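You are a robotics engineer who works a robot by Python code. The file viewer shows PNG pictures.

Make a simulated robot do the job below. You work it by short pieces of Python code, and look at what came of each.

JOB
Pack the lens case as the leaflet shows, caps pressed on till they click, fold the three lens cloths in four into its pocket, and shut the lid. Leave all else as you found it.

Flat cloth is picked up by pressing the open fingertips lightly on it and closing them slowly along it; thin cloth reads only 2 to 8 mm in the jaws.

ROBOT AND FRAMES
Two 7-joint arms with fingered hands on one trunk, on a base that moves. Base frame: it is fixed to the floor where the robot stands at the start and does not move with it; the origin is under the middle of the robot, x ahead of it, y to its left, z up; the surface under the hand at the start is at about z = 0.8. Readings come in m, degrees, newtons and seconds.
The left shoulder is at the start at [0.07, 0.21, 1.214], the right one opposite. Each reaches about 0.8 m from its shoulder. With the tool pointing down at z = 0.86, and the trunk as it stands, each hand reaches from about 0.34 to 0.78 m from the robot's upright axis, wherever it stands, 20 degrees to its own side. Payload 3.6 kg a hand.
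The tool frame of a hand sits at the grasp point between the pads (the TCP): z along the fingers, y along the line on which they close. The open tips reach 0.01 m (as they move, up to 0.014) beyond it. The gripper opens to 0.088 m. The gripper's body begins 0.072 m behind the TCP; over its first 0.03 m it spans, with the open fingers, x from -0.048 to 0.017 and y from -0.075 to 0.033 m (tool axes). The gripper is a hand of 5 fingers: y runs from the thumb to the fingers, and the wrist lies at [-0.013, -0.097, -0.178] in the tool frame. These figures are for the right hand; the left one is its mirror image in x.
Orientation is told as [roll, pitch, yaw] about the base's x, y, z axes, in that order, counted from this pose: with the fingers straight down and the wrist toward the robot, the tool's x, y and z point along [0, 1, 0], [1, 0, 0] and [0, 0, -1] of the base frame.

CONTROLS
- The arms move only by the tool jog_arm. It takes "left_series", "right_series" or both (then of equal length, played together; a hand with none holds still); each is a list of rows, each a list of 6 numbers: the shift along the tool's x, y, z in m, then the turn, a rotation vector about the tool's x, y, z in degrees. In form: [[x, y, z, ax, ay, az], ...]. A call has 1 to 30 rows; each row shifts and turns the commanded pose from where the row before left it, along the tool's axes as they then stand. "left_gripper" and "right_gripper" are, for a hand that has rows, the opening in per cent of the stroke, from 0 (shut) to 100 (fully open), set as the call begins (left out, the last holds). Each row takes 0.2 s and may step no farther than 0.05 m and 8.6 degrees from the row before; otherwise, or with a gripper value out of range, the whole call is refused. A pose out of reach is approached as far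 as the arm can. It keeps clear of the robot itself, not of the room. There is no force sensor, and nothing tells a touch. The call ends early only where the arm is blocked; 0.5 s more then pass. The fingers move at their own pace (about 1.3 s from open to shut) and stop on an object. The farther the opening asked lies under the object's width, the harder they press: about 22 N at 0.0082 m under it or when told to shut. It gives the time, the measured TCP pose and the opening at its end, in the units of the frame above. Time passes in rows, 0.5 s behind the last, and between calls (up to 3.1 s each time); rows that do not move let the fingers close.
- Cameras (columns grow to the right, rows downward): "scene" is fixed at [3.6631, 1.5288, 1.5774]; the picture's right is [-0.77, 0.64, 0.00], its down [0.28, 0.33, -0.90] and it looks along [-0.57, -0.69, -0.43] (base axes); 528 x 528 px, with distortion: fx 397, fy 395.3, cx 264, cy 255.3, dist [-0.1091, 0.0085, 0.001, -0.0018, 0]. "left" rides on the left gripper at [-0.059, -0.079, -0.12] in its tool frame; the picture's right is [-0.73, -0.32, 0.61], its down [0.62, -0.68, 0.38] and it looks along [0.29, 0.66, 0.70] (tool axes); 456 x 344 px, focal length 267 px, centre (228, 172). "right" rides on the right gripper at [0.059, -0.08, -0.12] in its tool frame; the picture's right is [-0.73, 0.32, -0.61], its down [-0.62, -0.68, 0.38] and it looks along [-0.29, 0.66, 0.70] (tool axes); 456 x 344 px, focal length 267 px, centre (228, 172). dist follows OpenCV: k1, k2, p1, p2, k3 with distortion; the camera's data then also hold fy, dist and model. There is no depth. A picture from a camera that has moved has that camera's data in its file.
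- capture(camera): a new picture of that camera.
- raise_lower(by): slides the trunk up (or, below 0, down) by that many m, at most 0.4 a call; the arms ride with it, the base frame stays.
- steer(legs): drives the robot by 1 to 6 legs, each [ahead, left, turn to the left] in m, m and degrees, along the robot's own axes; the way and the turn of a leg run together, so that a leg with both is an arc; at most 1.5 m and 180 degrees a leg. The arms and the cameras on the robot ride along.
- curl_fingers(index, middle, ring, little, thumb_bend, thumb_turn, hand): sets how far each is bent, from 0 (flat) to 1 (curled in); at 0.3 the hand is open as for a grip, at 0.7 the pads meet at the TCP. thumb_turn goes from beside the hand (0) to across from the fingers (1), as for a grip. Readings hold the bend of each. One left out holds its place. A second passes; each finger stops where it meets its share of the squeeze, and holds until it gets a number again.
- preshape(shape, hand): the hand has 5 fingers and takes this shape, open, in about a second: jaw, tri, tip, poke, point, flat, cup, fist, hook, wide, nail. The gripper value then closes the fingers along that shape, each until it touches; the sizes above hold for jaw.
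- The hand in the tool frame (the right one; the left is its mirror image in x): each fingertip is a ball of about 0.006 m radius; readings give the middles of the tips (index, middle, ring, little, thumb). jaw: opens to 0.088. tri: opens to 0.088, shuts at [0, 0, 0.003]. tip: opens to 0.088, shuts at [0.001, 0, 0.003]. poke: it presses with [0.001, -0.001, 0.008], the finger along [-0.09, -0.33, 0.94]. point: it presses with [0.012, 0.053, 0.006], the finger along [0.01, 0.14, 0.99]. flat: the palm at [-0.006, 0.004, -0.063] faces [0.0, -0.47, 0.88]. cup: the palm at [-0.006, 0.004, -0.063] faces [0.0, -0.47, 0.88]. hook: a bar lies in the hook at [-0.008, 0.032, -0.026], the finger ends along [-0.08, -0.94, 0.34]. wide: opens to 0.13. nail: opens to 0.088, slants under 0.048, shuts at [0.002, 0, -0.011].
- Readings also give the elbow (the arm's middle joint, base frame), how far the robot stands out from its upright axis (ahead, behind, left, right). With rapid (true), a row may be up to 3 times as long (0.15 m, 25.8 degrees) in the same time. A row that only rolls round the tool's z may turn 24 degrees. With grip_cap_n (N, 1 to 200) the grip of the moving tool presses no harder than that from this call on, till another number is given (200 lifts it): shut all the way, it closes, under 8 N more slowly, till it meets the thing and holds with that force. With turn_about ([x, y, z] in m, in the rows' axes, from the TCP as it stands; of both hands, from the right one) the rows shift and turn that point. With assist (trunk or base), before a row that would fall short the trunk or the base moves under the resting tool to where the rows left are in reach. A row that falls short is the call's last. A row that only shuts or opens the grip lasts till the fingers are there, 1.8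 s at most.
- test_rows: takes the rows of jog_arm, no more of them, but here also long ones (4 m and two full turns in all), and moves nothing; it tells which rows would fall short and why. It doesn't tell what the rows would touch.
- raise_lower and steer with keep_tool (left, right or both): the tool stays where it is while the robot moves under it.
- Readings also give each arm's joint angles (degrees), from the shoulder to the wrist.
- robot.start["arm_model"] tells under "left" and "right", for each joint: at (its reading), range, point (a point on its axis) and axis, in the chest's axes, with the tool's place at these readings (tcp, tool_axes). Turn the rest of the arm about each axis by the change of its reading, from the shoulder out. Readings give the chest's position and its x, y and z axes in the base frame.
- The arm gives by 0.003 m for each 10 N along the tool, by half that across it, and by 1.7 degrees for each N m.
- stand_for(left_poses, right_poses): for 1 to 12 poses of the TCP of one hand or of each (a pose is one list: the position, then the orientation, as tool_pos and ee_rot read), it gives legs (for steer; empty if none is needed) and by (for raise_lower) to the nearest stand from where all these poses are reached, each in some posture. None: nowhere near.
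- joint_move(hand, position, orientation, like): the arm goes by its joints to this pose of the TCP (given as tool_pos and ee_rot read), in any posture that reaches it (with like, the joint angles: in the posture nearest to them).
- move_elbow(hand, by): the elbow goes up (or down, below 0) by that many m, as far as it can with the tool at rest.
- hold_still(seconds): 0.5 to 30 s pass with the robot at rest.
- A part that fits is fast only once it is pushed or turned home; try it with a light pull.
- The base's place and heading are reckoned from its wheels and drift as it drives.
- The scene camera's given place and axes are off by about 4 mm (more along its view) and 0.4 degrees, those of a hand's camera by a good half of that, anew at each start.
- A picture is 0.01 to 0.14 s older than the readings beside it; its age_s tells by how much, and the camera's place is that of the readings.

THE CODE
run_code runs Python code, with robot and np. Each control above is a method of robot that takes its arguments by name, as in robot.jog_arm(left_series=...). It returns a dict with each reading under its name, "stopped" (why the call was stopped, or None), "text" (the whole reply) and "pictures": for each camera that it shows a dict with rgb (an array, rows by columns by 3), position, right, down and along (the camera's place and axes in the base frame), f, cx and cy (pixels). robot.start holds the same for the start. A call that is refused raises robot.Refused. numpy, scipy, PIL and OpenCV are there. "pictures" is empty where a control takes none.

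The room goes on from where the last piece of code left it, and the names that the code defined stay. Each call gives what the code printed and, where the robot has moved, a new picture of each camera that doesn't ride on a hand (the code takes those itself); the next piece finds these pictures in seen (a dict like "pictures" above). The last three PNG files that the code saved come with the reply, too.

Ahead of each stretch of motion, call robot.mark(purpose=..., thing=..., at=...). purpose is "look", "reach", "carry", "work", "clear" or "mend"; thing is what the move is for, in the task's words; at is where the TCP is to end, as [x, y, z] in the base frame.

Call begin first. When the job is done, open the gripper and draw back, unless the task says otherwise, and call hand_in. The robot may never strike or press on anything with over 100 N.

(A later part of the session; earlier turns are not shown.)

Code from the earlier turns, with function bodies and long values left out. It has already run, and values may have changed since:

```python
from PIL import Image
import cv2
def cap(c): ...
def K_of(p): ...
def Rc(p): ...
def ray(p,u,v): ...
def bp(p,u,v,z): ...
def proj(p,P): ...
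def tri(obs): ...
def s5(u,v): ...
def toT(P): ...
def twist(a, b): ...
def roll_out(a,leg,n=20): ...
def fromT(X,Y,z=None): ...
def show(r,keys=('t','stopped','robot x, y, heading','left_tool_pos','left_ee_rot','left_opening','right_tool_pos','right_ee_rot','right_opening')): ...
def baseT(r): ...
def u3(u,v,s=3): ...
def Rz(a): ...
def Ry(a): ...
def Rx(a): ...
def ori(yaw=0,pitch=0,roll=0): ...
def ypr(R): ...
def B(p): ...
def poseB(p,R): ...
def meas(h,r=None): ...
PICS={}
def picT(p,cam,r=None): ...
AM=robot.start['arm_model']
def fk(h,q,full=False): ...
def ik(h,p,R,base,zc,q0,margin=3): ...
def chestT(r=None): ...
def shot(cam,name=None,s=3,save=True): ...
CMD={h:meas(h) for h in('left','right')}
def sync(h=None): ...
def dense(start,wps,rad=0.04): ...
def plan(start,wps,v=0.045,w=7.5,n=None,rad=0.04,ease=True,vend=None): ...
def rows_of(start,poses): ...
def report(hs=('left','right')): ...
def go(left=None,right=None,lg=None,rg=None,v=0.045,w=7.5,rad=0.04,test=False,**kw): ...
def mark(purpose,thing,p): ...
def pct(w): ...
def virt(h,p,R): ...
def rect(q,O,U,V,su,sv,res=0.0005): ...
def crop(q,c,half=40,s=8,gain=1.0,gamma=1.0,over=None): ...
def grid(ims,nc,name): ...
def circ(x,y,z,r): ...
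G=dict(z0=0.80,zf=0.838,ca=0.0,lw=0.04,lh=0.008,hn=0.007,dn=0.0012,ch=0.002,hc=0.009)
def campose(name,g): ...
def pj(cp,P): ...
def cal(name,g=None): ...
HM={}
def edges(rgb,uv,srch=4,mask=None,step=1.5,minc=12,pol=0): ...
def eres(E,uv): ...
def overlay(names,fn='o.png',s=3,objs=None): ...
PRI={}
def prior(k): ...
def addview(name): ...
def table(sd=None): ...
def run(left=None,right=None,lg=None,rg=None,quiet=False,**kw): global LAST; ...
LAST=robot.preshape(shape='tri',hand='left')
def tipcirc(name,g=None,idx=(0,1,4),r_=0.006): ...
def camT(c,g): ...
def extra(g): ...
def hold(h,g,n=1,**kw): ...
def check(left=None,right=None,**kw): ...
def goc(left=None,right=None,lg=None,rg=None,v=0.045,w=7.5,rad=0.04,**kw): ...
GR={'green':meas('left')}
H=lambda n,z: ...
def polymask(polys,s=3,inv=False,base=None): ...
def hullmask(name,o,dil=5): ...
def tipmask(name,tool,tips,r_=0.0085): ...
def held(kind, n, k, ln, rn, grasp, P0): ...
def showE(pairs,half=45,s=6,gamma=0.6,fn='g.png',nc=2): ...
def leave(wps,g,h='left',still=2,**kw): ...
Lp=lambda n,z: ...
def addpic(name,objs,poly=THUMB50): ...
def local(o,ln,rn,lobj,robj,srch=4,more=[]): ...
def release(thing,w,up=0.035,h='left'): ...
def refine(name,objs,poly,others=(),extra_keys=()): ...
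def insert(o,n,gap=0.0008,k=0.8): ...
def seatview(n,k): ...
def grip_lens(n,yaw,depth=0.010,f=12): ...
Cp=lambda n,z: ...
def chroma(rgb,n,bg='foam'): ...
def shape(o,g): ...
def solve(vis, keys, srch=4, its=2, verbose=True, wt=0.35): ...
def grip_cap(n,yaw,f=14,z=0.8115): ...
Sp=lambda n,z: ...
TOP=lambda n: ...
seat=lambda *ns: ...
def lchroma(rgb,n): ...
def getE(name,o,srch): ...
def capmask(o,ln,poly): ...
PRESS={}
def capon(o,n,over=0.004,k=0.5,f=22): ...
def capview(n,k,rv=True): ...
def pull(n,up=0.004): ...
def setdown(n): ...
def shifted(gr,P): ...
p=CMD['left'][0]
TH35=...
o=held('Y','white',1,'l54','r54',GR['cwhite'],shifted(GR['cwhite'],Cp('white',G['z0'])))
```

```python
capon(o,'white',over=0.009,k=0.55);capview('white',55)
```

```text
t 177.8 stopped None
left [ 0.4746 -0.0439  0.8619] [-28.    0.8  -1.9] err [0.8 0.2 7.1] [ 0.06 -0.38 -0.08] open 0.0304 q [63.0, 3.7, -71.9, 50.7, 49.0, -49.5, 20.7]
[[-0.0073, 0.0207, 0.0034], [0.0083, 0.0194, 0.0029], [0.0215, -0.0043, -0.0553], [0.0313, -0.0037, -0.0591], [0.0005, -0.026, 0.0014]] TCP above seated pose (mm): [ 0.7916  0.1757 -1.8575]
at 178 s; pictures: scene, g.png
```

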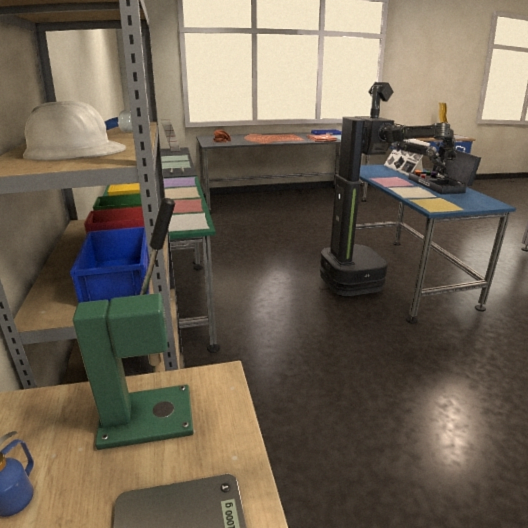

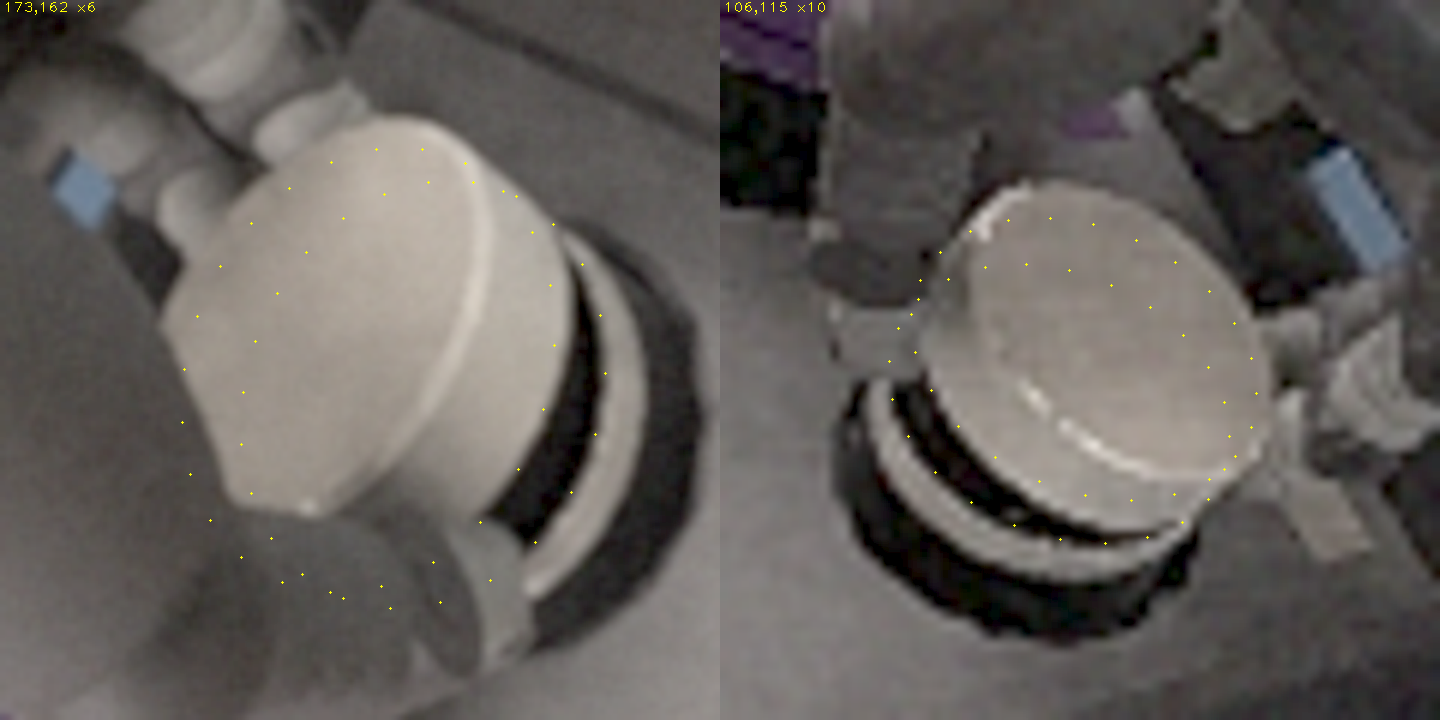

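```python
o2=held('Y','white',2,'l55','r55',GR['cwhite'],shifted(GR['cwhite'],Cp('white',G['z0'])))
G.update({o2+'x':0.472,o2+'y':-0.0445,o2+'z':0.8595,o2+'a':0.05,o2+'b':0.17})
for s in 'xyz': PRI[o2+s]=(G[o2+s],0.004)
for s in 'ab': PRI[o2+s]=(G[o2+s],0.2)
TH30=[(0,480),(400,505),(500,530),(590,605),(615,660),(640,738),(715,750),(765,745),(795,785),(785,835),(700,875),(580,878),(380,775),(0,1032)]
capmask(o2,'l55',TH30)
for nm in('l55','r55'): PICS[nm]['mask']=(polymask([TH30]) if nm[0]=='l' else HM['right'])|hullmask(nm,o2,5)
vis=local(o2,'l55','r55',['Twhited','Twhiteu'],['Twhited','Twhiteu','Bred','Borange'],srch=4,more=['Swhitex','Swhitey'])
print(Sp('white',TOP('white')),meas('left')[0])
def showS(o,names,half=50,s=7):
    grid([crop(cal(n),shape(o,G).mean(0),half if n[0]=='l' else half*2//3,s if n[0]=='l' else s*3//2,gamma=0.6,over=[(shape(o,G)[::2],(255,255,0)),(getE(n,o,2.5)[:,:2],(255,0,0))]) for n in names],2,'g.png')
showS(o2,['l55','r55'])
```

```text
expected Ywhite2 [ 0.473  -0.0427  0.8525] [-1.2249  1.1039]
l55 Ywhite2:76/0.13 Twhited:41/0.13 Twhiteu:35/0.15
r55 Ywhite2:44/0.14 Twhited:26/0.20 Twhiteu:16/0.21 Bred:46/0.13 Borange:42/0.18
Ywhite2 [470.3, -44.2, 861.7] [6.9 9.3] sd [0.7, 0.4, 0.8, 21.5, 14.2]
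l55 [0.1, -0.1, 0.03, -0.06, -0.09, -0.07]
r55 [0.17, -0.03, -0.01, -0.09, -0.29, -0.31]
(0.47015481316149316, -0.04349473280805973, 0.8630280444860718) [ 0.4746 -0.0439  0.8619]
at 178 s; pictures: g.png
```

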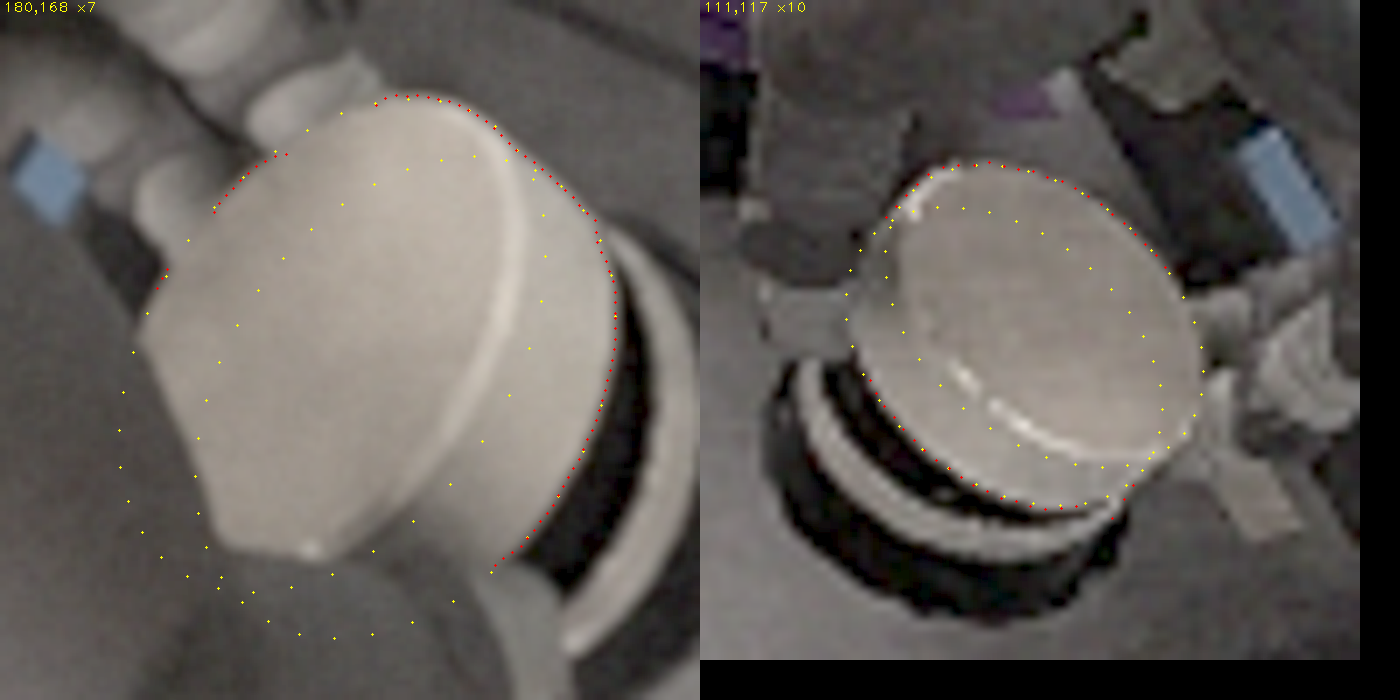

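```python
p,R=CMD['left'];pm=meas('left')[0]
mark('mend','white cap',pm)
q=np.array([p[0]-0.002,p[1]+0.001,pm[2]+0.001])
run(left=[(q,R)])
hold('left',pct(0.054),n=2)
print(LAST['left_fingertips'])
capview('white',56)
```

```text
t 178.6 stopped None
left [ 0.4738 -0.0434  0.8633] [-28.    0.8  -1.8] err [ 2.  -0.3  0.4] [ 0.15 -0.42 -0.08] open 0.0296 q [64.0, 5.4, -74.3, 53.7, 49.8, -49.8, 23.3]
t 181.0 stopped None
left [ 0.4726 -0.0415  0.8631] [-28.    1.   -1.8] err [0.8 1.6 0.2] [ 0.24 -0.25 -0.08] open 0.0533 q [64.0, 5.6, -74.3, 53.9, 49.9, -50.0, 23.2]
[[-0.0081, 0.033, 0.0034], [0.0073, 0.0326, 0.0029], [0.0203, -0.0059, -0.0471], [0.0303, -0.0067, -0.0524], [-0.0011, -0.0344, 0.0021]]
at 181 s; pictures: scene, g.png
```

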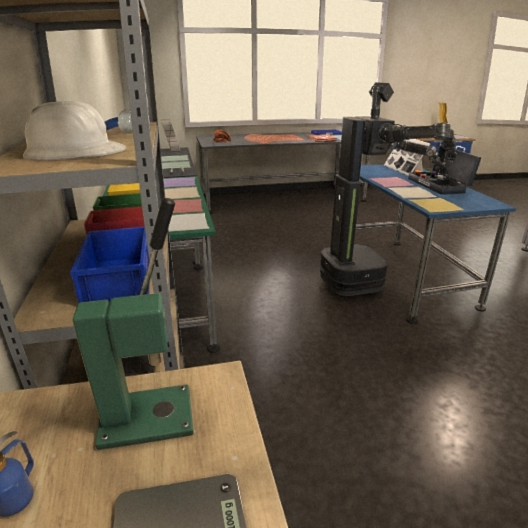

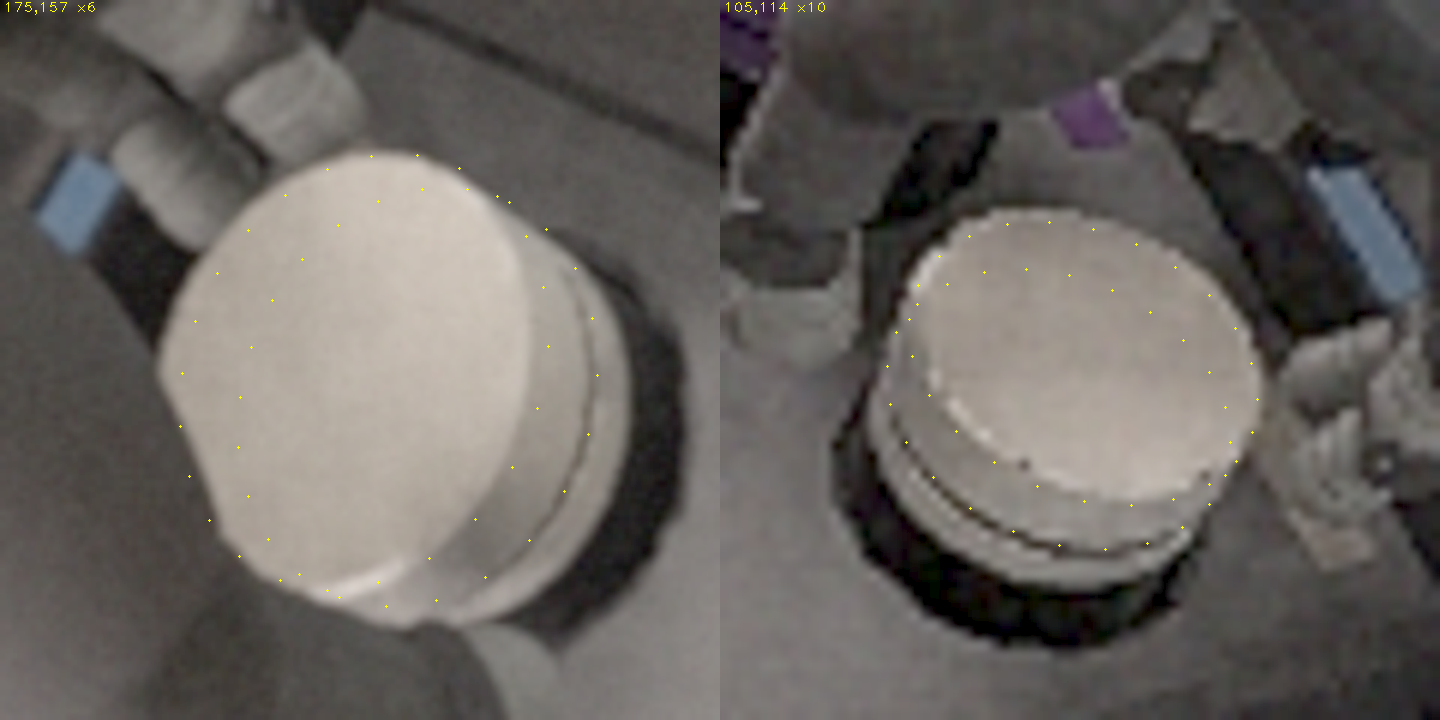

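```python
sync('left')
c=np.array([G['Swhitex']+0.001,G['Swhitey']-0.0003,0.865])
mark('work','white cap',c)
run(left=[(c,ori(-28))])
hold('left',0,n=3,grip_cap_n=22);print(LAST['left_fingertips'])
sync('left');p,R=CMD['left'];PRESS['white']=(p-[0,0,0.001],R)
run(left=plan(CMD['left'],[(p-[0,0,0.010],R)],v=0.004,ease=False)+[(p-[0,0,0.010],R)])
print(LAST['left_fingertips'],(meas('left')[0]-p)*1000)
capview('white',57)
```

```text
t 181.6 stopped None
left [ 0.4706 -0.0438  0.8647] [-28.   -0.2  -0.5] err [-0.5 -0.  -0.3] [-0.54  0.06 -0.  ] open 0.0533 q [63.7, 6.2, -75.0, 56.4, 46.8, -50.1, 26.0]
t 183.4 stopped None
left [ 0.4706 -0.0437  0.8649] [-28.   -0.1  -0.5] err [-0.6  0.1 -0.1] [-0.49  0.15 -0.  ] open 0.0316 q [63.7, 6.3, -75.0, 56.4, 46.9, -50.1, 26.0]
[[-0.0069, 0.024, 0.0032], [0.0079, 0.024, 0.0034], [0.0209, -0.0057, -0.0519], [0.0304, -0.007, -0.0563], [-0.0004, -0.0245, 0.002]]
t 184.3 stopped None
left [ 0.4708 -0.0439  0.8617] [-28.   -0.5  -0.5] err [ 0.2 -0.2  6.8] [-0.19 -0.35  0.  ] open 0.0317 q [63.4, 5.8, -74.9, 55.3, 46.7, -49.1, 25.5]
[[-0.0069, 0.024, 0.0032], [0.0074, 0.0225, 0.0031], [0.0205, -0.0036, -0.0546], [0.0313, -0.0059, -0.0591], [-0.0004, -0.0245, 0.002]] [ 0.2237 -0.2235 -3.2   ]
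at 184 s; pictures: scene, g.png
```

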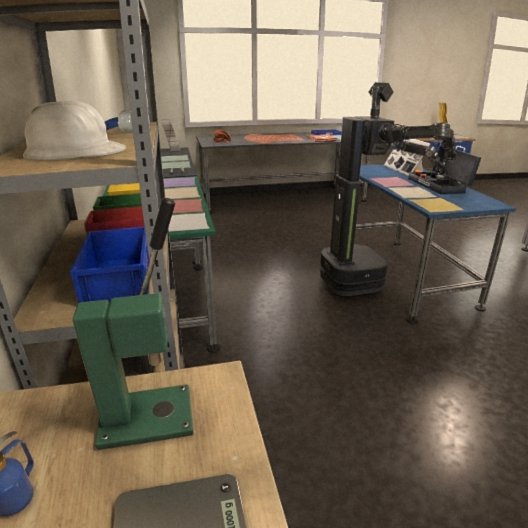

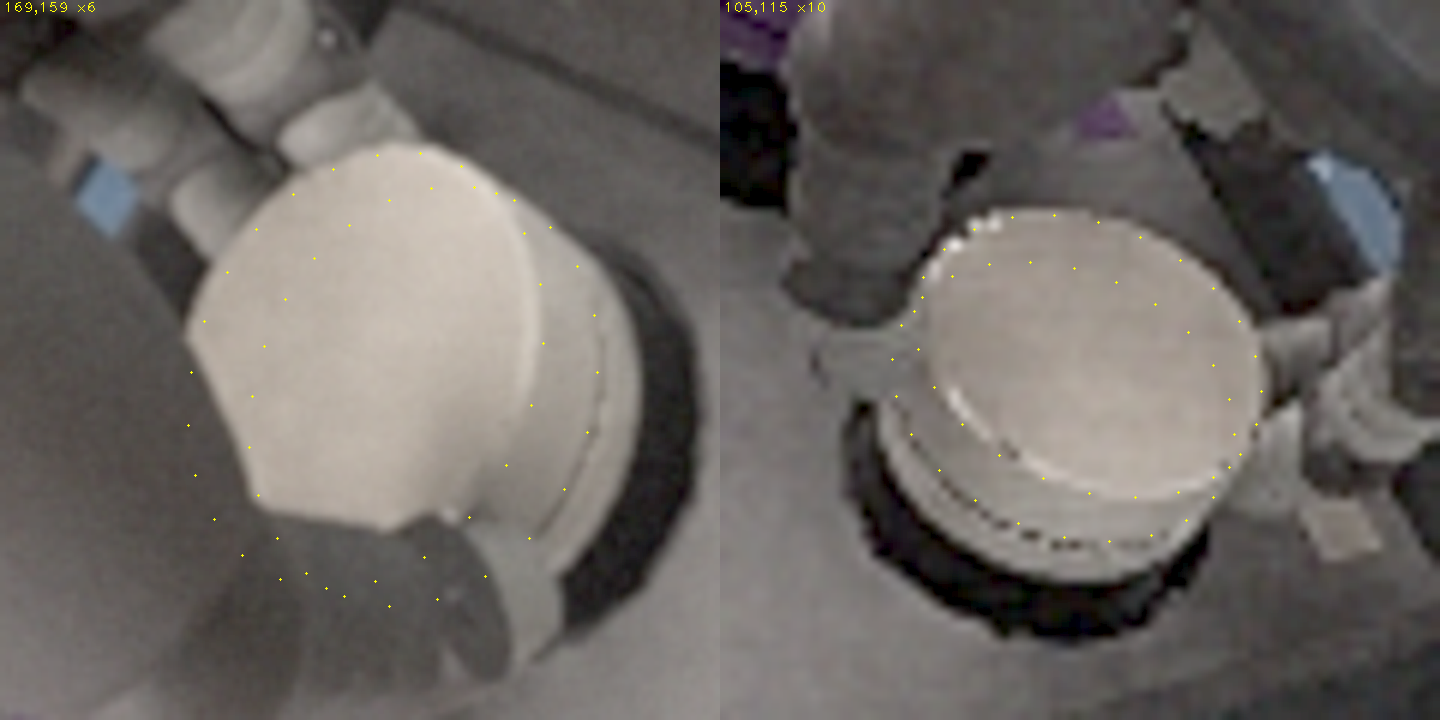

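```python
pull('white',0.0045);capview('white',58)
```

```text
t 185.2 stopped None
left [ 0.4704 -0.044   0.8675] [-28.   -0.2  -0.5] err [-0.2 -0.3 -0.9] [-0.05 -0.09 -0.  ] open 0.0316 q [63.8, 6.4, -74.6, 57.0, 46.6, -50.6, 26.1]
[[-0.0081, 0.0238, 0.0027], [0.0074, 0.0225, 0.0031], [0.0205, -0.0036, -0.0546], [0.0313, -0.0059, -0.0591], [-0.0004, -0.0245, 0.002]] [-0.1787 -0.3132  3.6   ]
at 185 s; pictures: scene, g.png
```

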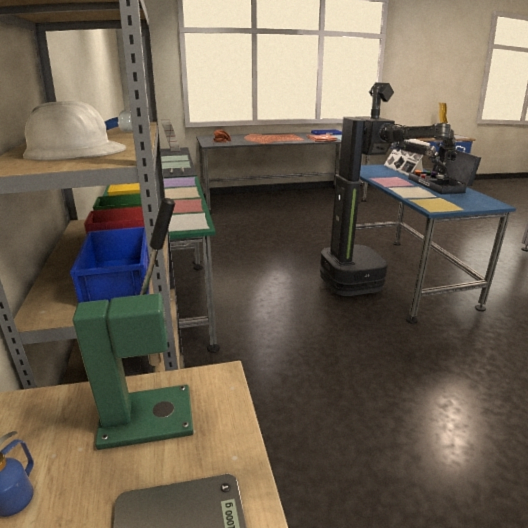

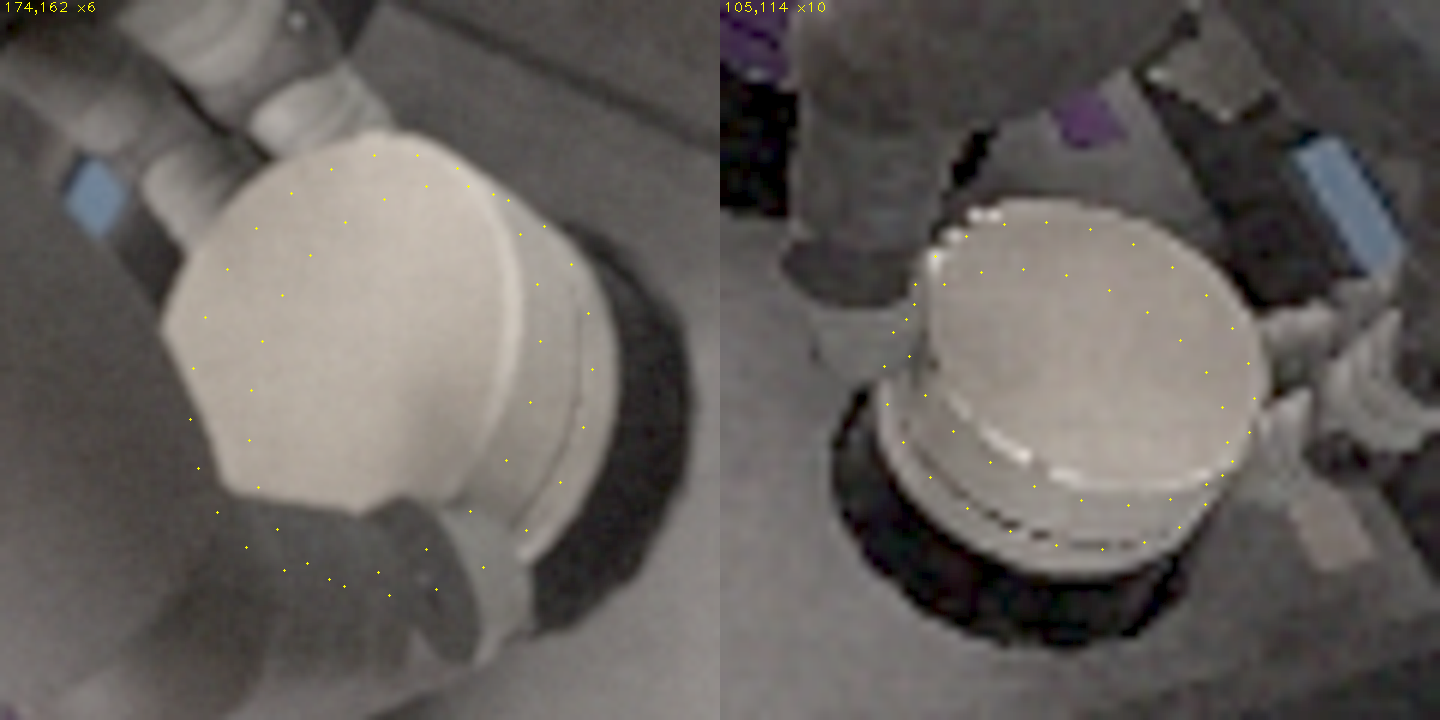

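```python
setdown('white')
release('white cap',0.054,up=0.075)
l59=shot('left','l59');r59=shot('right','r59')
```

```text
t 185.8 stopped None
left [ 0.4707 -0.0441  0.8635] [-28.   -0.2  -0.5] err [ 0.1 -0.4  0.1] [-0.05 -0.09 -0.  ] open 0.0316 q [63.5, 6.1, -74.7, 56.3, 46.5, -50.1, 25.9]
t 188.2 stopped None
left [ 0.4706 -0.0439  0.9383] [-28.   -0.1  -0.5] err [-0.1  0.2 -0.2] [ 0.05  0.09 -0.  ] open 0.0536 q [68.7, 8.8, -71.4, 64.7, 48.8, -59.7, 27.3]
at 188 s; pictures: scene, left.png, right.png
```

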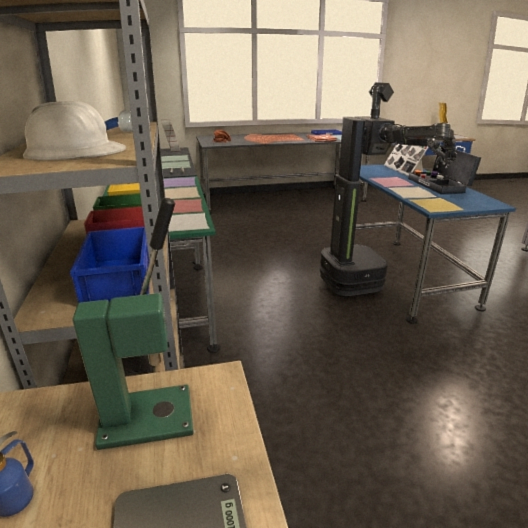

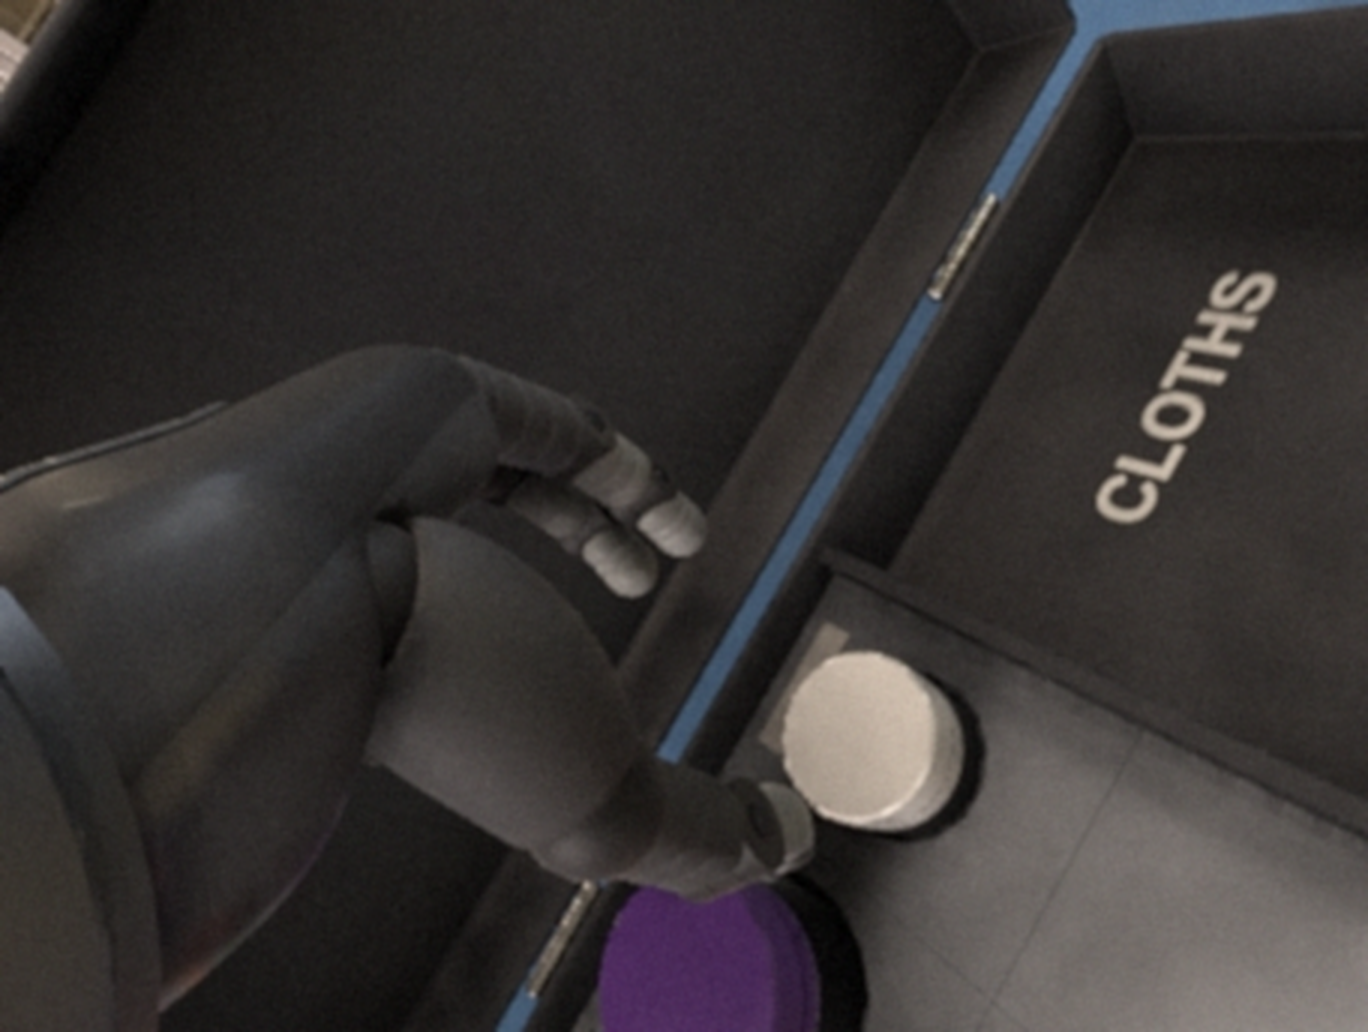

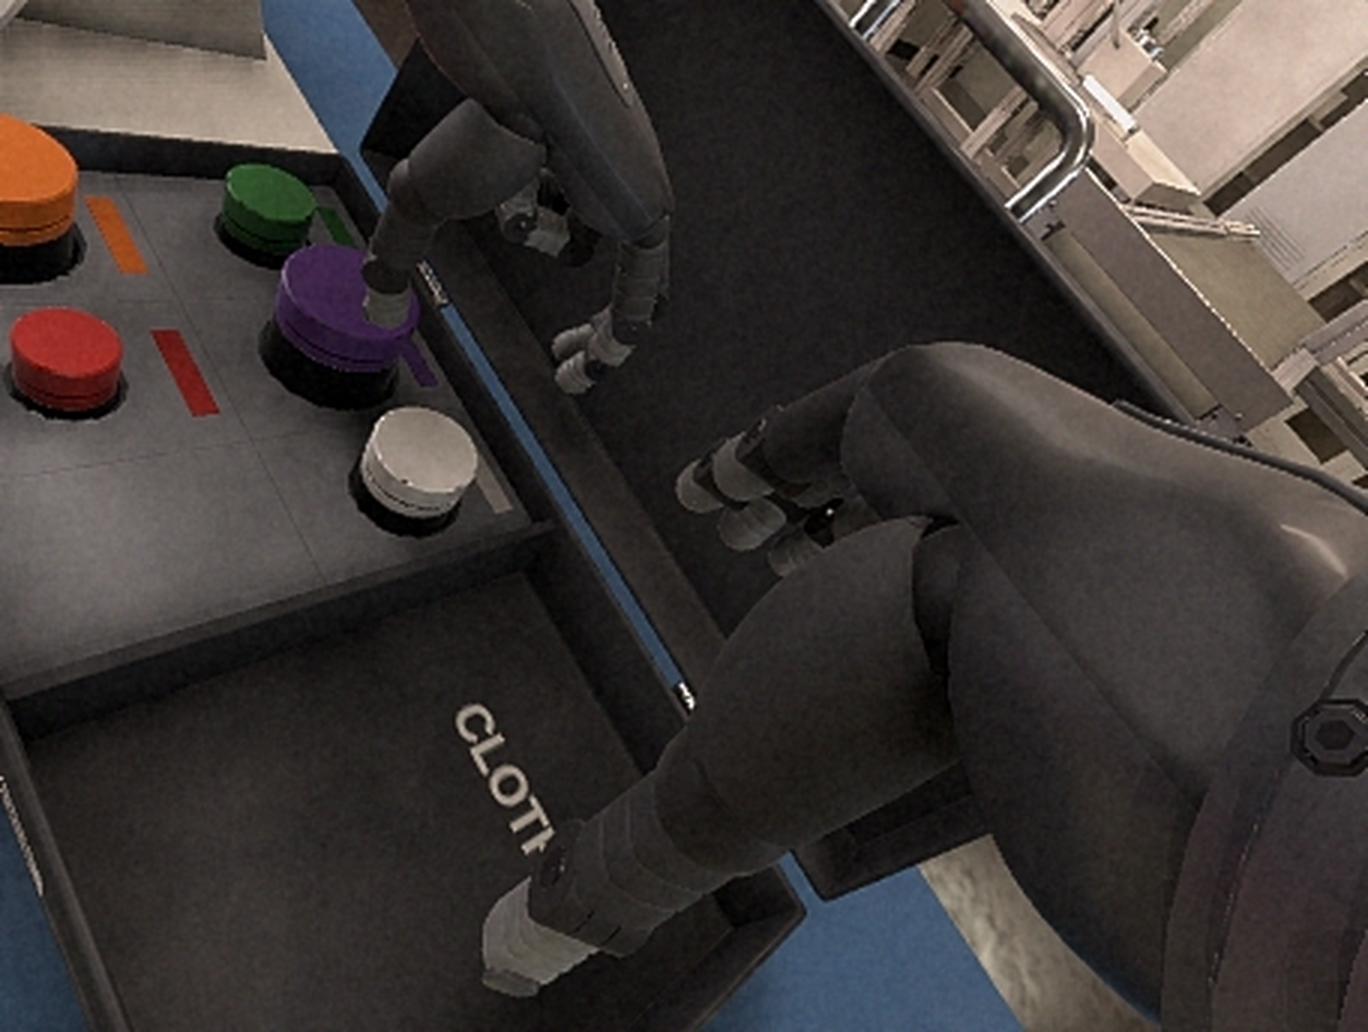

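```python
def T(*obs):
    X,e=tri([(cal(n),*u3(u,v)) for n,u,v in obs]);return X,np.abs(e).max()
CASE={}
for k,obs in dict(
 pocket_BR_floor=[('l59',1137,137),('l54',1107,39),('l25',1131,77)],
 case_BR_top=[('l59',1100,37),('r59',806,912),('r4',809,915)],
 div_back_top=[('l59',822,550),('r59',551,522),('l25',795,516),('r3',435,586)],
 div_front=[('r59',3,690),('r3',130,968),('l13',1335,400)],
 case_BL_top=[('r59',338,154),('r3',35,262),('l43',481,950)],
 hingeR_c=[('l59',965,246),('l54',910,149),('r3',599,690)],
 hingeL_c=[('l9',785,484),('r3',206,380),('r4',428,276),('l21',659,356)],
 lid_BR=[('l59',1073,20),('r59',822,900)],
 lid_BL=[('r59',362,148),('r3',52,245),('l43',452,930)],
 handle_L=[('r3',616,180),('r4',862,32),('r2',1000,212)],
 handle_R=[('r3',777,340),('r4',1020,218),('r2',1070,298)],
 handle_topR=[('r3',820,290),('r4',1088,130),('r2',1103,270)],
 handle_topL=[('r3',668,128),('r2',1035,190)],
 ).items():
    CASE[k],e=T(*obs);print(k,CASE[k],e)
def topview(names,x0,x1,y0,y1,z=0.803,res=0.0006,fn=None,marks=(),gridstep=0.05):
    out=None
    for name in names:
        q=cal(name);nu,nv=int((y1-y0)/res),int((x1-x0)/res)
        a,b=np.meshgrid(np.arange(nu)*res,np.arange(nv)*res)
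        P=np.stack([x1-b,y1-a,0*a+z],-1).reshape(-1,3);cp=campose(name,G)
        uv=pj(cp,P).reshape(nv,nu,2).astype(np.float32);uv[((P-cp[0])@cp[1][:,2]<0.02).reshape(nv,nu)]=-99
        im=cv2.remap(q['rgb'],uv[...,0],uv[...,1],cv2.INTER_CUBIC)
        ok=cv2.remap(1-q.get('mask',HM[q['cam']]),uv[...,0],uv[...,1],cv2.INTER_NEAREST)>0
        if out is None: out=im.copy();done=ok
        else: m=ok&~done;out[m]=im[m];done|=ok
    out=np.ascontiguousarray(out)
    for x in np.arange(np.ceil(x0/gridstep)*gridstep,x1,gridstep):
        for y in np.arange(np.ceil(y0/gridstep)*gridstep,y1,gridstep): cv2.drawMarker(out,(int((y1-y)/res),int((x1-x)/res)),(255,255,255),cv2.MARKER_CROSS,5,1)
        cv2.putText(out,f'{x:.2f}',(2,int((x1-x)/res)+4),cv2.FONT_HERSHEY_PLAIN,0.9,(0,255,255),1)
    for y in np.arange(np.ceil(y0/gridstep)*gridstep,y1,gridstep): cv2.putText(out,f'{y:.2f}',(int((y1-y)/res)-15,12),cv2.FONT_HERSHEY_PLAIN,0.9,(0,255,255),1)
    for m in marks: cv2.circle(out,(int((y1-m[1])/res),int((x1-m[0])/res)),4,(0,255,0),1)
    if fn: Image.fromarray(out).save(fn)
    return out
topview(['r2'],-0.03,0.33,-0.65,0.3,res=0.0006,fn='top.png');
```

```text
pocket_BR_floor [ 0.5187 -0.2828  0.8035] 1.2
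case_BR_top [ 0.5203 -0.282   0.8517] 0.3
div_back_top [ 0.5177 -0.0861  0.8511] 1.0
div_front [ 0.3212 -0.08    0.8498] 2.3
case_BL_top [0.5269 0.1448 0.8541] 1.6
hingeR_c [ 0.5222 -0.1941  0.8579] 0.5
hingeL_c [0.5314 0.0613 0.8548] 0.7
lid_BR [ 0.5261 -0.2816  0.859 ] 1.1
lid_BL [0.5384 0.1466 0.8575] 0.4
handle_L [ 0.5883 -0.0252  1.0611] 1.0
handle_R [ 0.5903 -0.1151  1.0592] 0.7
handle_topR [ 0.5901 -0.1097  1.0892] 0.9
handle_topL [ 0.5964 -0.0293  1.0866] 1.1
at 188 s; pictures: top.png
```

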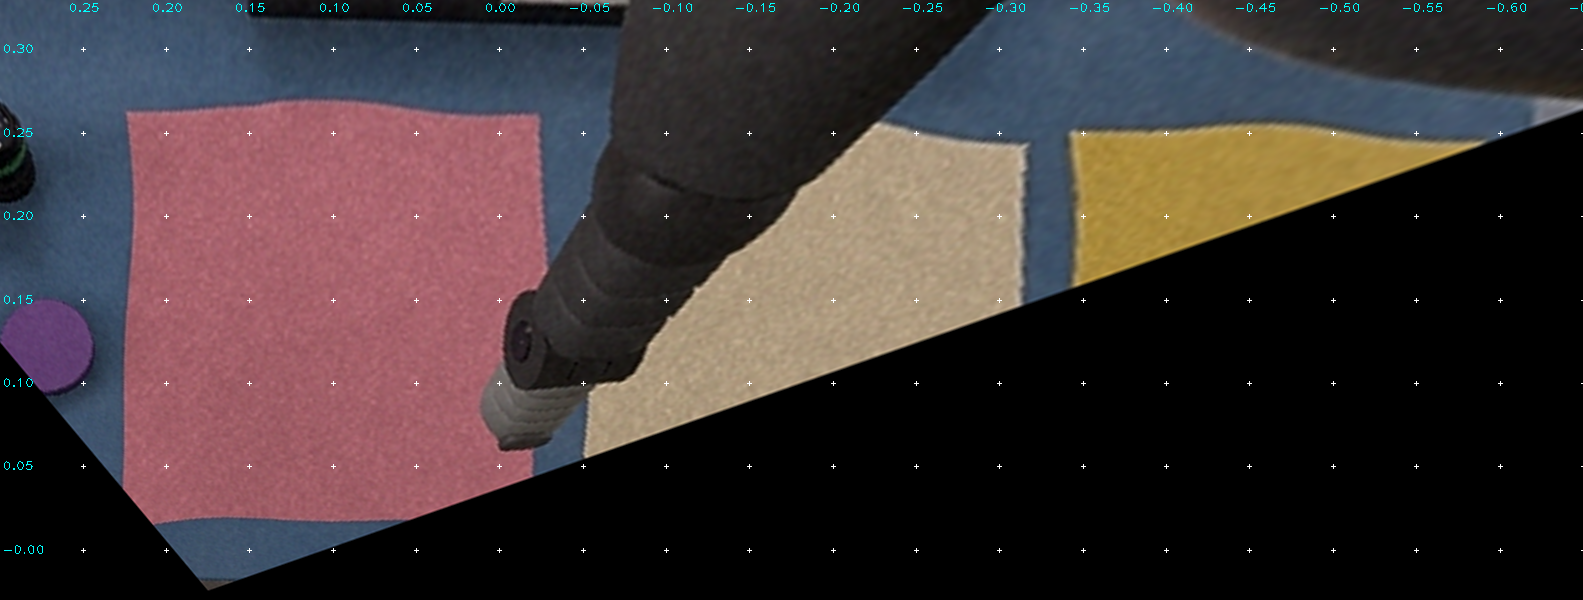

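```python
def margin(h,q):
    rg=np.array(AM[h]['range']);return np.minimum(q-rg[:,0],rg[:,1]-q).min()
def bestik(h,p,R,base,zc):
    best=None
    for q0 in([40,70,-65,100,35,-40,50],[60,25,-70,70,48,-55,27],[20,90,-80,130,5,-30,70],[80,70,-100,90,60,-30,0]):
        q,e=ik(h,p,R,base,zc,q0,margin=2)
        if e<1e-3 and(best is None or margin(h,q)>margin(h,best)): best=q
    return best
tests=[('left',(0.14,0.195,0.81),0),('right',(0.14,0.005,0.81),0),('right',(0.14,0.005,0.90),0),('right',(0.25,0.005,0.95),0),('right',(0.12,0.005,0.84),0),('right',(0.185,0.10,0.812),90),('right',(0.185,0.10,0.99),90),('right',(0.3,0,1.0),45),('right',(0.49,-0.18,0.98),0),('right',(0.49,-0.18,0.92),0),('right',(0.37,-0.18,0.83),0),('right',(0.42,-0.25,0.98),90),('right',(0.42,-0.12,0.83),90)]
for zc in(1.214,1.29):
  for bx in(-0.2,-0.24,-0.28):
    s=''
    for h,p,yaw in tests:
        q=bestik(h,p,ori(yaw),(bx,0.10,0),zc);s+='    .' if q is None else f'{margin(h,q):5.0f}'
    print(zc,bx,s)
for h,p,yaw in tests: print(p,yaw,bestik(h,p,ori(yaw),(-0.22,0.10,0),1.214))
```

```text
1.214 -0.2     2    2    .    2    2   38   25   29   30   36   38    .    .
1.214 -0.24     2    2    2    2    2   40   32   31   32   37   41    .    .
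1.214 -0.28     3    3    2    4    2   44   30   32    .    .   44    .    .
1.29 -0.2     6    6    2    2    2   45   29   34   38   45   46    .    .
1.29 -0.24     9    8    2    5    2   48   38   39   34    .   49    .    .
1.29 -0.28    12   12    2   10    6   43   37   40    .    .   47    .    .
(0.14, 0.195, 0.81) 0 [  80.0134   29.4904 -133.1078  127.6536   14.9584  -79.      125.0799]
(0.14, 0.005, 0.81) 0 [  80.6904   28.5331 -133.7717  127.5558   15.4892  -79.      125.9684]
(0.14, 0.005, 0.9) 0 [  99.8899   27.2977 -134.7689  139.8896   29.722   -79.      129.4763]
(0.25, 0.005, 0.95) 0 [  83.8468   40.6664 -100.7767  123.5787   40.3249  -79.       91.3126]
(0.12, 0.005, 0.84) 0 [  94.2555   17.5973 -144.8577  134.9512   21.0305  -79.      142.1382]
(0.185, 0.1, 0.812) 90 [  71.1225   30.8542 -108.1238   99.408    84.1991  -31.3656  -25.4678]
(0.185, 0.1, 0.99) 90 [ 87.1194  37.2597 -95.5485 114.8729  94.576  -48.4547 -16.0753]
(0.3, 0, 1.0) 45 [ 86.8171  47.5409 -92.8007 108.6728  73.7898 -50.7423  21.2099]
(0.49, -0.18, 0.98) 0 [ 84.3539  35.858  -90.7928  56.4196  72.3687 -50.1354  27.2362]
(0.49, -0.18, 0.92) 0 [ 78.5266  33.4071 -91.6008  51.6611  71.0898 -43.6227  27.0165]
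(0.37, -0.18, 0.83) 0 [ 65.4565  51.0328 -92.1346  85.1048  42.6776 -41.9125  56.9937]
(0.42, -0.25, 0.98) 90 None
(0.42, -0.12, 0.83) 90 None
at 188 s; pictures: none, as the robot has not moved
```

```python
def ikm(h,p,R,base,zc):
    best=None
    for mg in(20,12,6,2):
        for q0 in([40,70,-65,100,35,-40,50],[60,25,-70,70,48,-55,27],[80,70,-100,90,60,-30,0]):
            q,e=ik(h,p,R,base,zc,q0,margin=mg)
            if e<1e-3: return q,mg
    return None,0
for zc in(1.214,1.28):
 for bx in(-0.24,-0.30,-0.36,-0.42):
  s=''
  for toe in(0,10,20):
    for p in((0.14,0.005,0.81),(0.22,0.005,0.95),(0.13,0.005,0.83)):
        q,mg=ikm('right',p,ori(toe),(bx,0.10,0),zc);s+=f'{mg:3d}'+(f'({q[2]:4.0f})' if q is not None else '      ')
    s+=' |'
  print(zc,bx,s)
```

```text
1.214 -0.24   6(-135) 12(-122)  6(-141) | 12(-131) 12(-109)  6(-114) | 12( -74) 12( -90) 12( -91) |
1.214 -0.3  12(-121) 20(-123) 12(-129) | 20(-122) 20(-110) 12(-100) | 20( -82) 20( -95) 20( -97) |
1.214 -0.36  20(-118) 20(-110) 20(-125) | 20( -90) 20( -99) 20(-101) | 20( -72) 20( -84) 20( -73) |
1.214 -0.42  20( -92) 20( -98) 20(-102) | 20( -70) 20( -86) 20( -78) | 20( -72) 20( -73) 20( -71) |
1.28 -0.24  20( -17) 12(-121) 12( -27) | 20( -18) 20(-122) 12( -50) | 20( -76) 20(-100) 20( -96) |
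1.28 -0.3  12( -76) 20(-122) 12(-112) | 20( -79) 20(-102) 20(-112) | 20( -75) 20( -82) 20( -74) |
1.28 -0.36  20( -91) 20(-103) 20(-110) | 20( -72) 20( -87) 20( -72) | 20( -74) 20( -69) 20( -74) |
1.28 -0.42  20( -70) 20( -87) 20( -73) | 20( -72) 20( -70) 20( -71) | 20( -74) 20( -69) 20( -73) |
at 188 s; pictures: none, as the robot has not moved
```

```python
mark('reach','pink lens cloth',(0.14,0.195,0.87))
LAST=robot.steer(legs=[twist(baseT(LAST),(-0.245,0.10,0))]);sync();print(baseT(LAST),meas('left')[0],meas('right')[0])
l60=shot('left','l60',save=False);r60=shot('right','r60',save=False)
goc(left=[((0.15,0.20,0.92),ori(-6))])
LAST=robot.preshape(shape='jaw',hand='left');print(LAST['left_fingertips']);report(['left'])
b,zc=chestT()
q0=np.array(LAST['right_joint angles'])
tgt=((0.15,0.0,0.92),ori(6))
for seed in (LAST['left_joint angles'],[70,50,-100,120,40,-65,80]):
    q1,e=ik('right',*tgt,b,zc,seed,margin=8);print(q1,e)
    print(np.array([Rz(b[2])@fk('right',q0+(q1-q0)*s)[0]+[b[0],b[1],zc] for s in np.linspace(0,1,7)]))
l61=shot('left','l61')
```

```text
(np.float64(-0.24205084561483678), np.float64(0.10414258560810959), 0.09999999999999432) [0.4038 0.0604 0.9381] [ 0.3279 -0.0748  1.0041]
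t 193.2 stopped None
left [0.1484 0.2007 0.92  ] [-6.  -0.1  0.1] err [-1.6  0.7  0. ] [ 0.09 -0.11  0.  ] open 0.0536 q [83.2, 43.7, -111.3, 139.0, 29.0, -81.6, 100.0]
[[-0.0054, 0.0491, 0.0021], [0.0093, 0.049, 0.0031], [0.0245, 0.0431, 0.0013], [0.0362, 0.0387, -0.0122], [-0.0003, -0.051, 0.001]]
t 194.1 stopped None
left [0.1488 0.2008 0.9195] [-6.  -0.1  0.1] err [-1.2  0.8 -0.5] [ 0.09 -0.11  0.  ] open 0.0796 q [83.2, 43.8, -111.3, 139.0, 29.0, -81.5, 100.0]
[  96.143    39.3335 -124.0548  136.       32.9911  -73.      107.1154] 0.006946162959280477
[[ 0.3215 -0.0722  1.0079]
 [ 0.289   0.0352  1.0535]
 [ 0.2953  0.0744  1.0995]
 [ 0.3122  0.0643  1.089 ]
 [ 0.2946  0.0413  1.0276]
 [ 0.2338  0.0231  0.9608]
 [ 0.155   0.0019  0.9175]]
[  96.143    39.3335 -124.0548  136.       32.9911  -73.      107.1154] 0.006946162959280707
[[ 0.3215 -0.0722  1.0079]
 [ 0.289   0.0352  1.0535]
 [ 0.2953  0.0744  1.0995]
 [ 0.3122  0.0643  1.089 ]
 [ 0.2946  0.0413  1.0276]
 [ 0.2338  0.0231  0.9608]
 [ 0.155   0.0019  0.9175]]
at 194 s; pictures: scene, left.png
```

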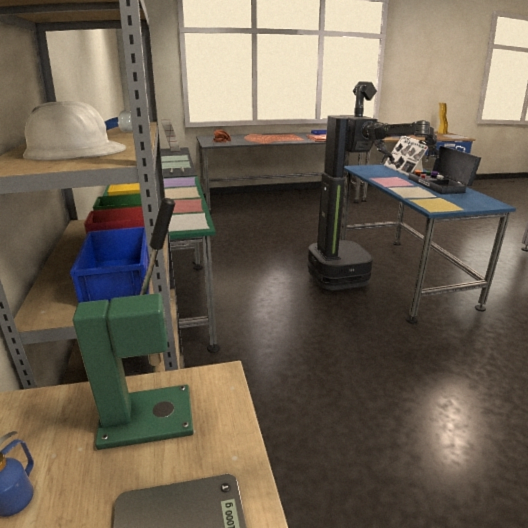

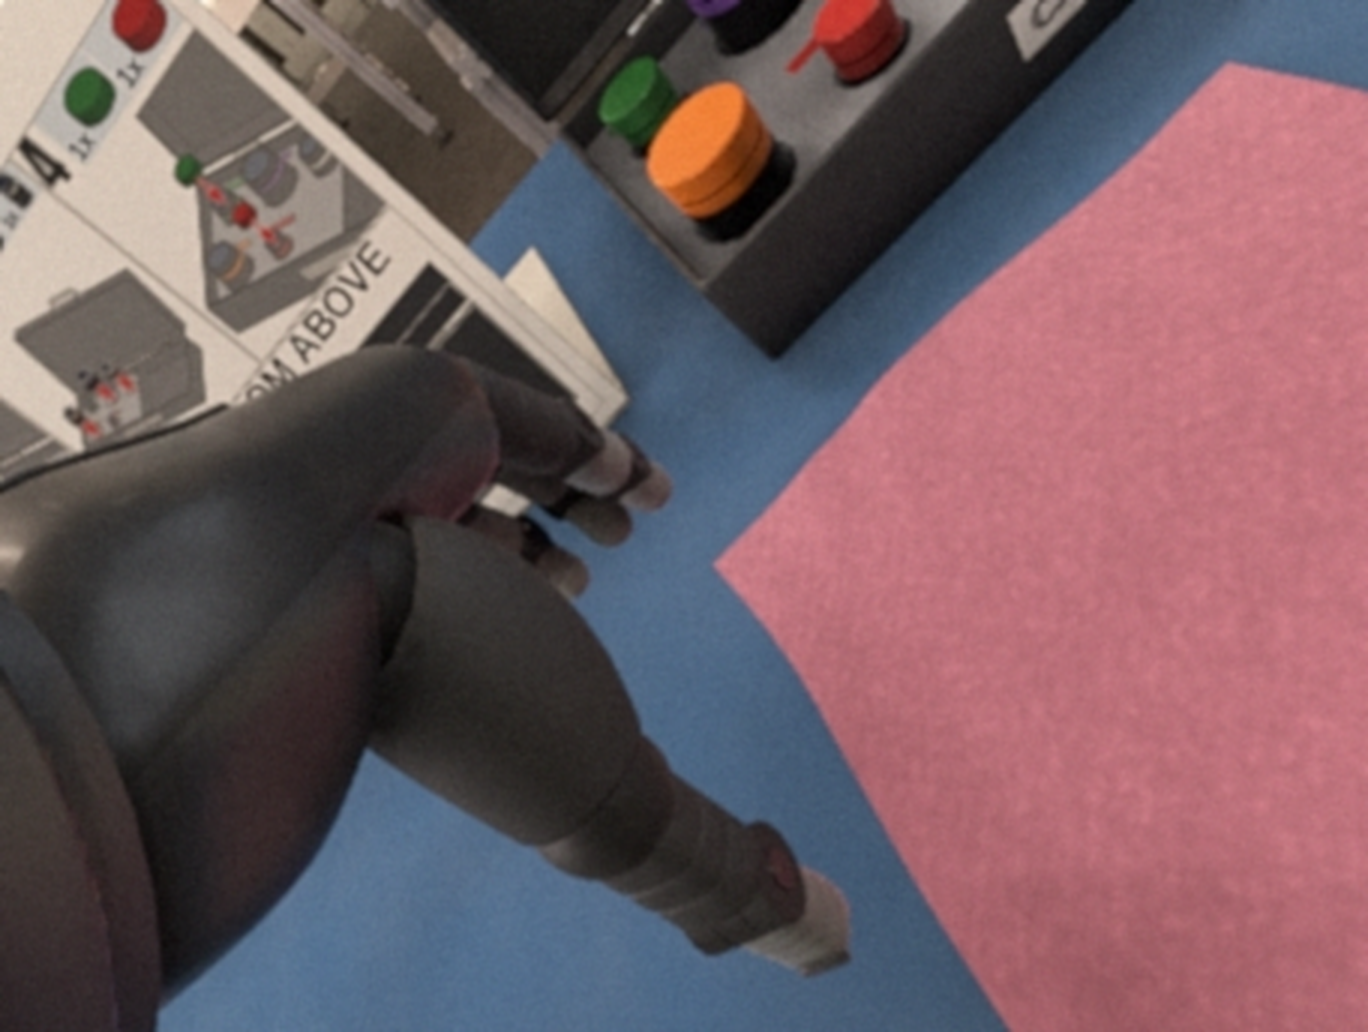

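```python
mark('reach','pink lens cloth',(0.15,0.0,0.92))
LAST=robot.steer(legs=[[-0.10,0,0]],keep_tool='left');sync();print(baseT(LAST));report()
b,zc=chestT()
q1,e=ik('right',*tgt,b,zc,LAST['left_joint angles'],margin=8);print(q1,e)
pb=poseB(*tgt)
LAST=robot.joint_move(hand='right',position=pb[:3],orientation=pb[3:],like=[float(x) for x in q1]);sync();report();print(LAST['right_fingertips'])
l62=shot('left','l62',save=False);r62=shot('right','r62')
```

```text
(np.float64(-0.33824516273003524), np.float64(0.10193728410023471), 0.09999999999999432)
t 197.2 stopped None
left [0.1486 0.2015 0.9195] [-6.  -0.1  0. ] err [0. 0. 0.] [0. 0. 0.] open 0.0803 q [86.9, 40.8, -109.1, 119.5, 37.8, -67.4, 88.8]
right [ 0.2273 -0.0734  1.0043] [30.6 -6.   7.7] err [0. 0. 0.] [0. 0. 0.] open 0.0877 q [108.1, 53.1, -122.1, 102.3, -91.0, 27.4, -157.8]
[  86.9163   41.0368 -109.2083  118.5269   38.4492  -66.6143   87.9705] 9.307976977616269e-05
t 202.0 stopped None
left [0.1481 0.2018 0.9196] [-6.  -0.1  0. ] err [0. 0. 0.] [0. 0. 0.] open 0.0803 q [87.5, 41.0, -108.8, 119.9, 38.6, -67.9, 88.5]
right [ 0.1499 -0.0002  0.9198] [ 5.9  0.  -0.2] err [0. 0. 0.] [0. 0. 0.] open 0.0877 q [91.7, 40.5, -113.5, 119.7, 39.6, -65.2, 90.6]
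[[0.0047, 0.0489, 0.0018], [-0.009, 0.0502, 0.0031], [-0.0233, 0.0494, 0.0003], [-0.0368, 0.0473, -0.0164], [0.0001, -0.0498, 0.0012]]
at 202 s; pictures: scene, right.png
```

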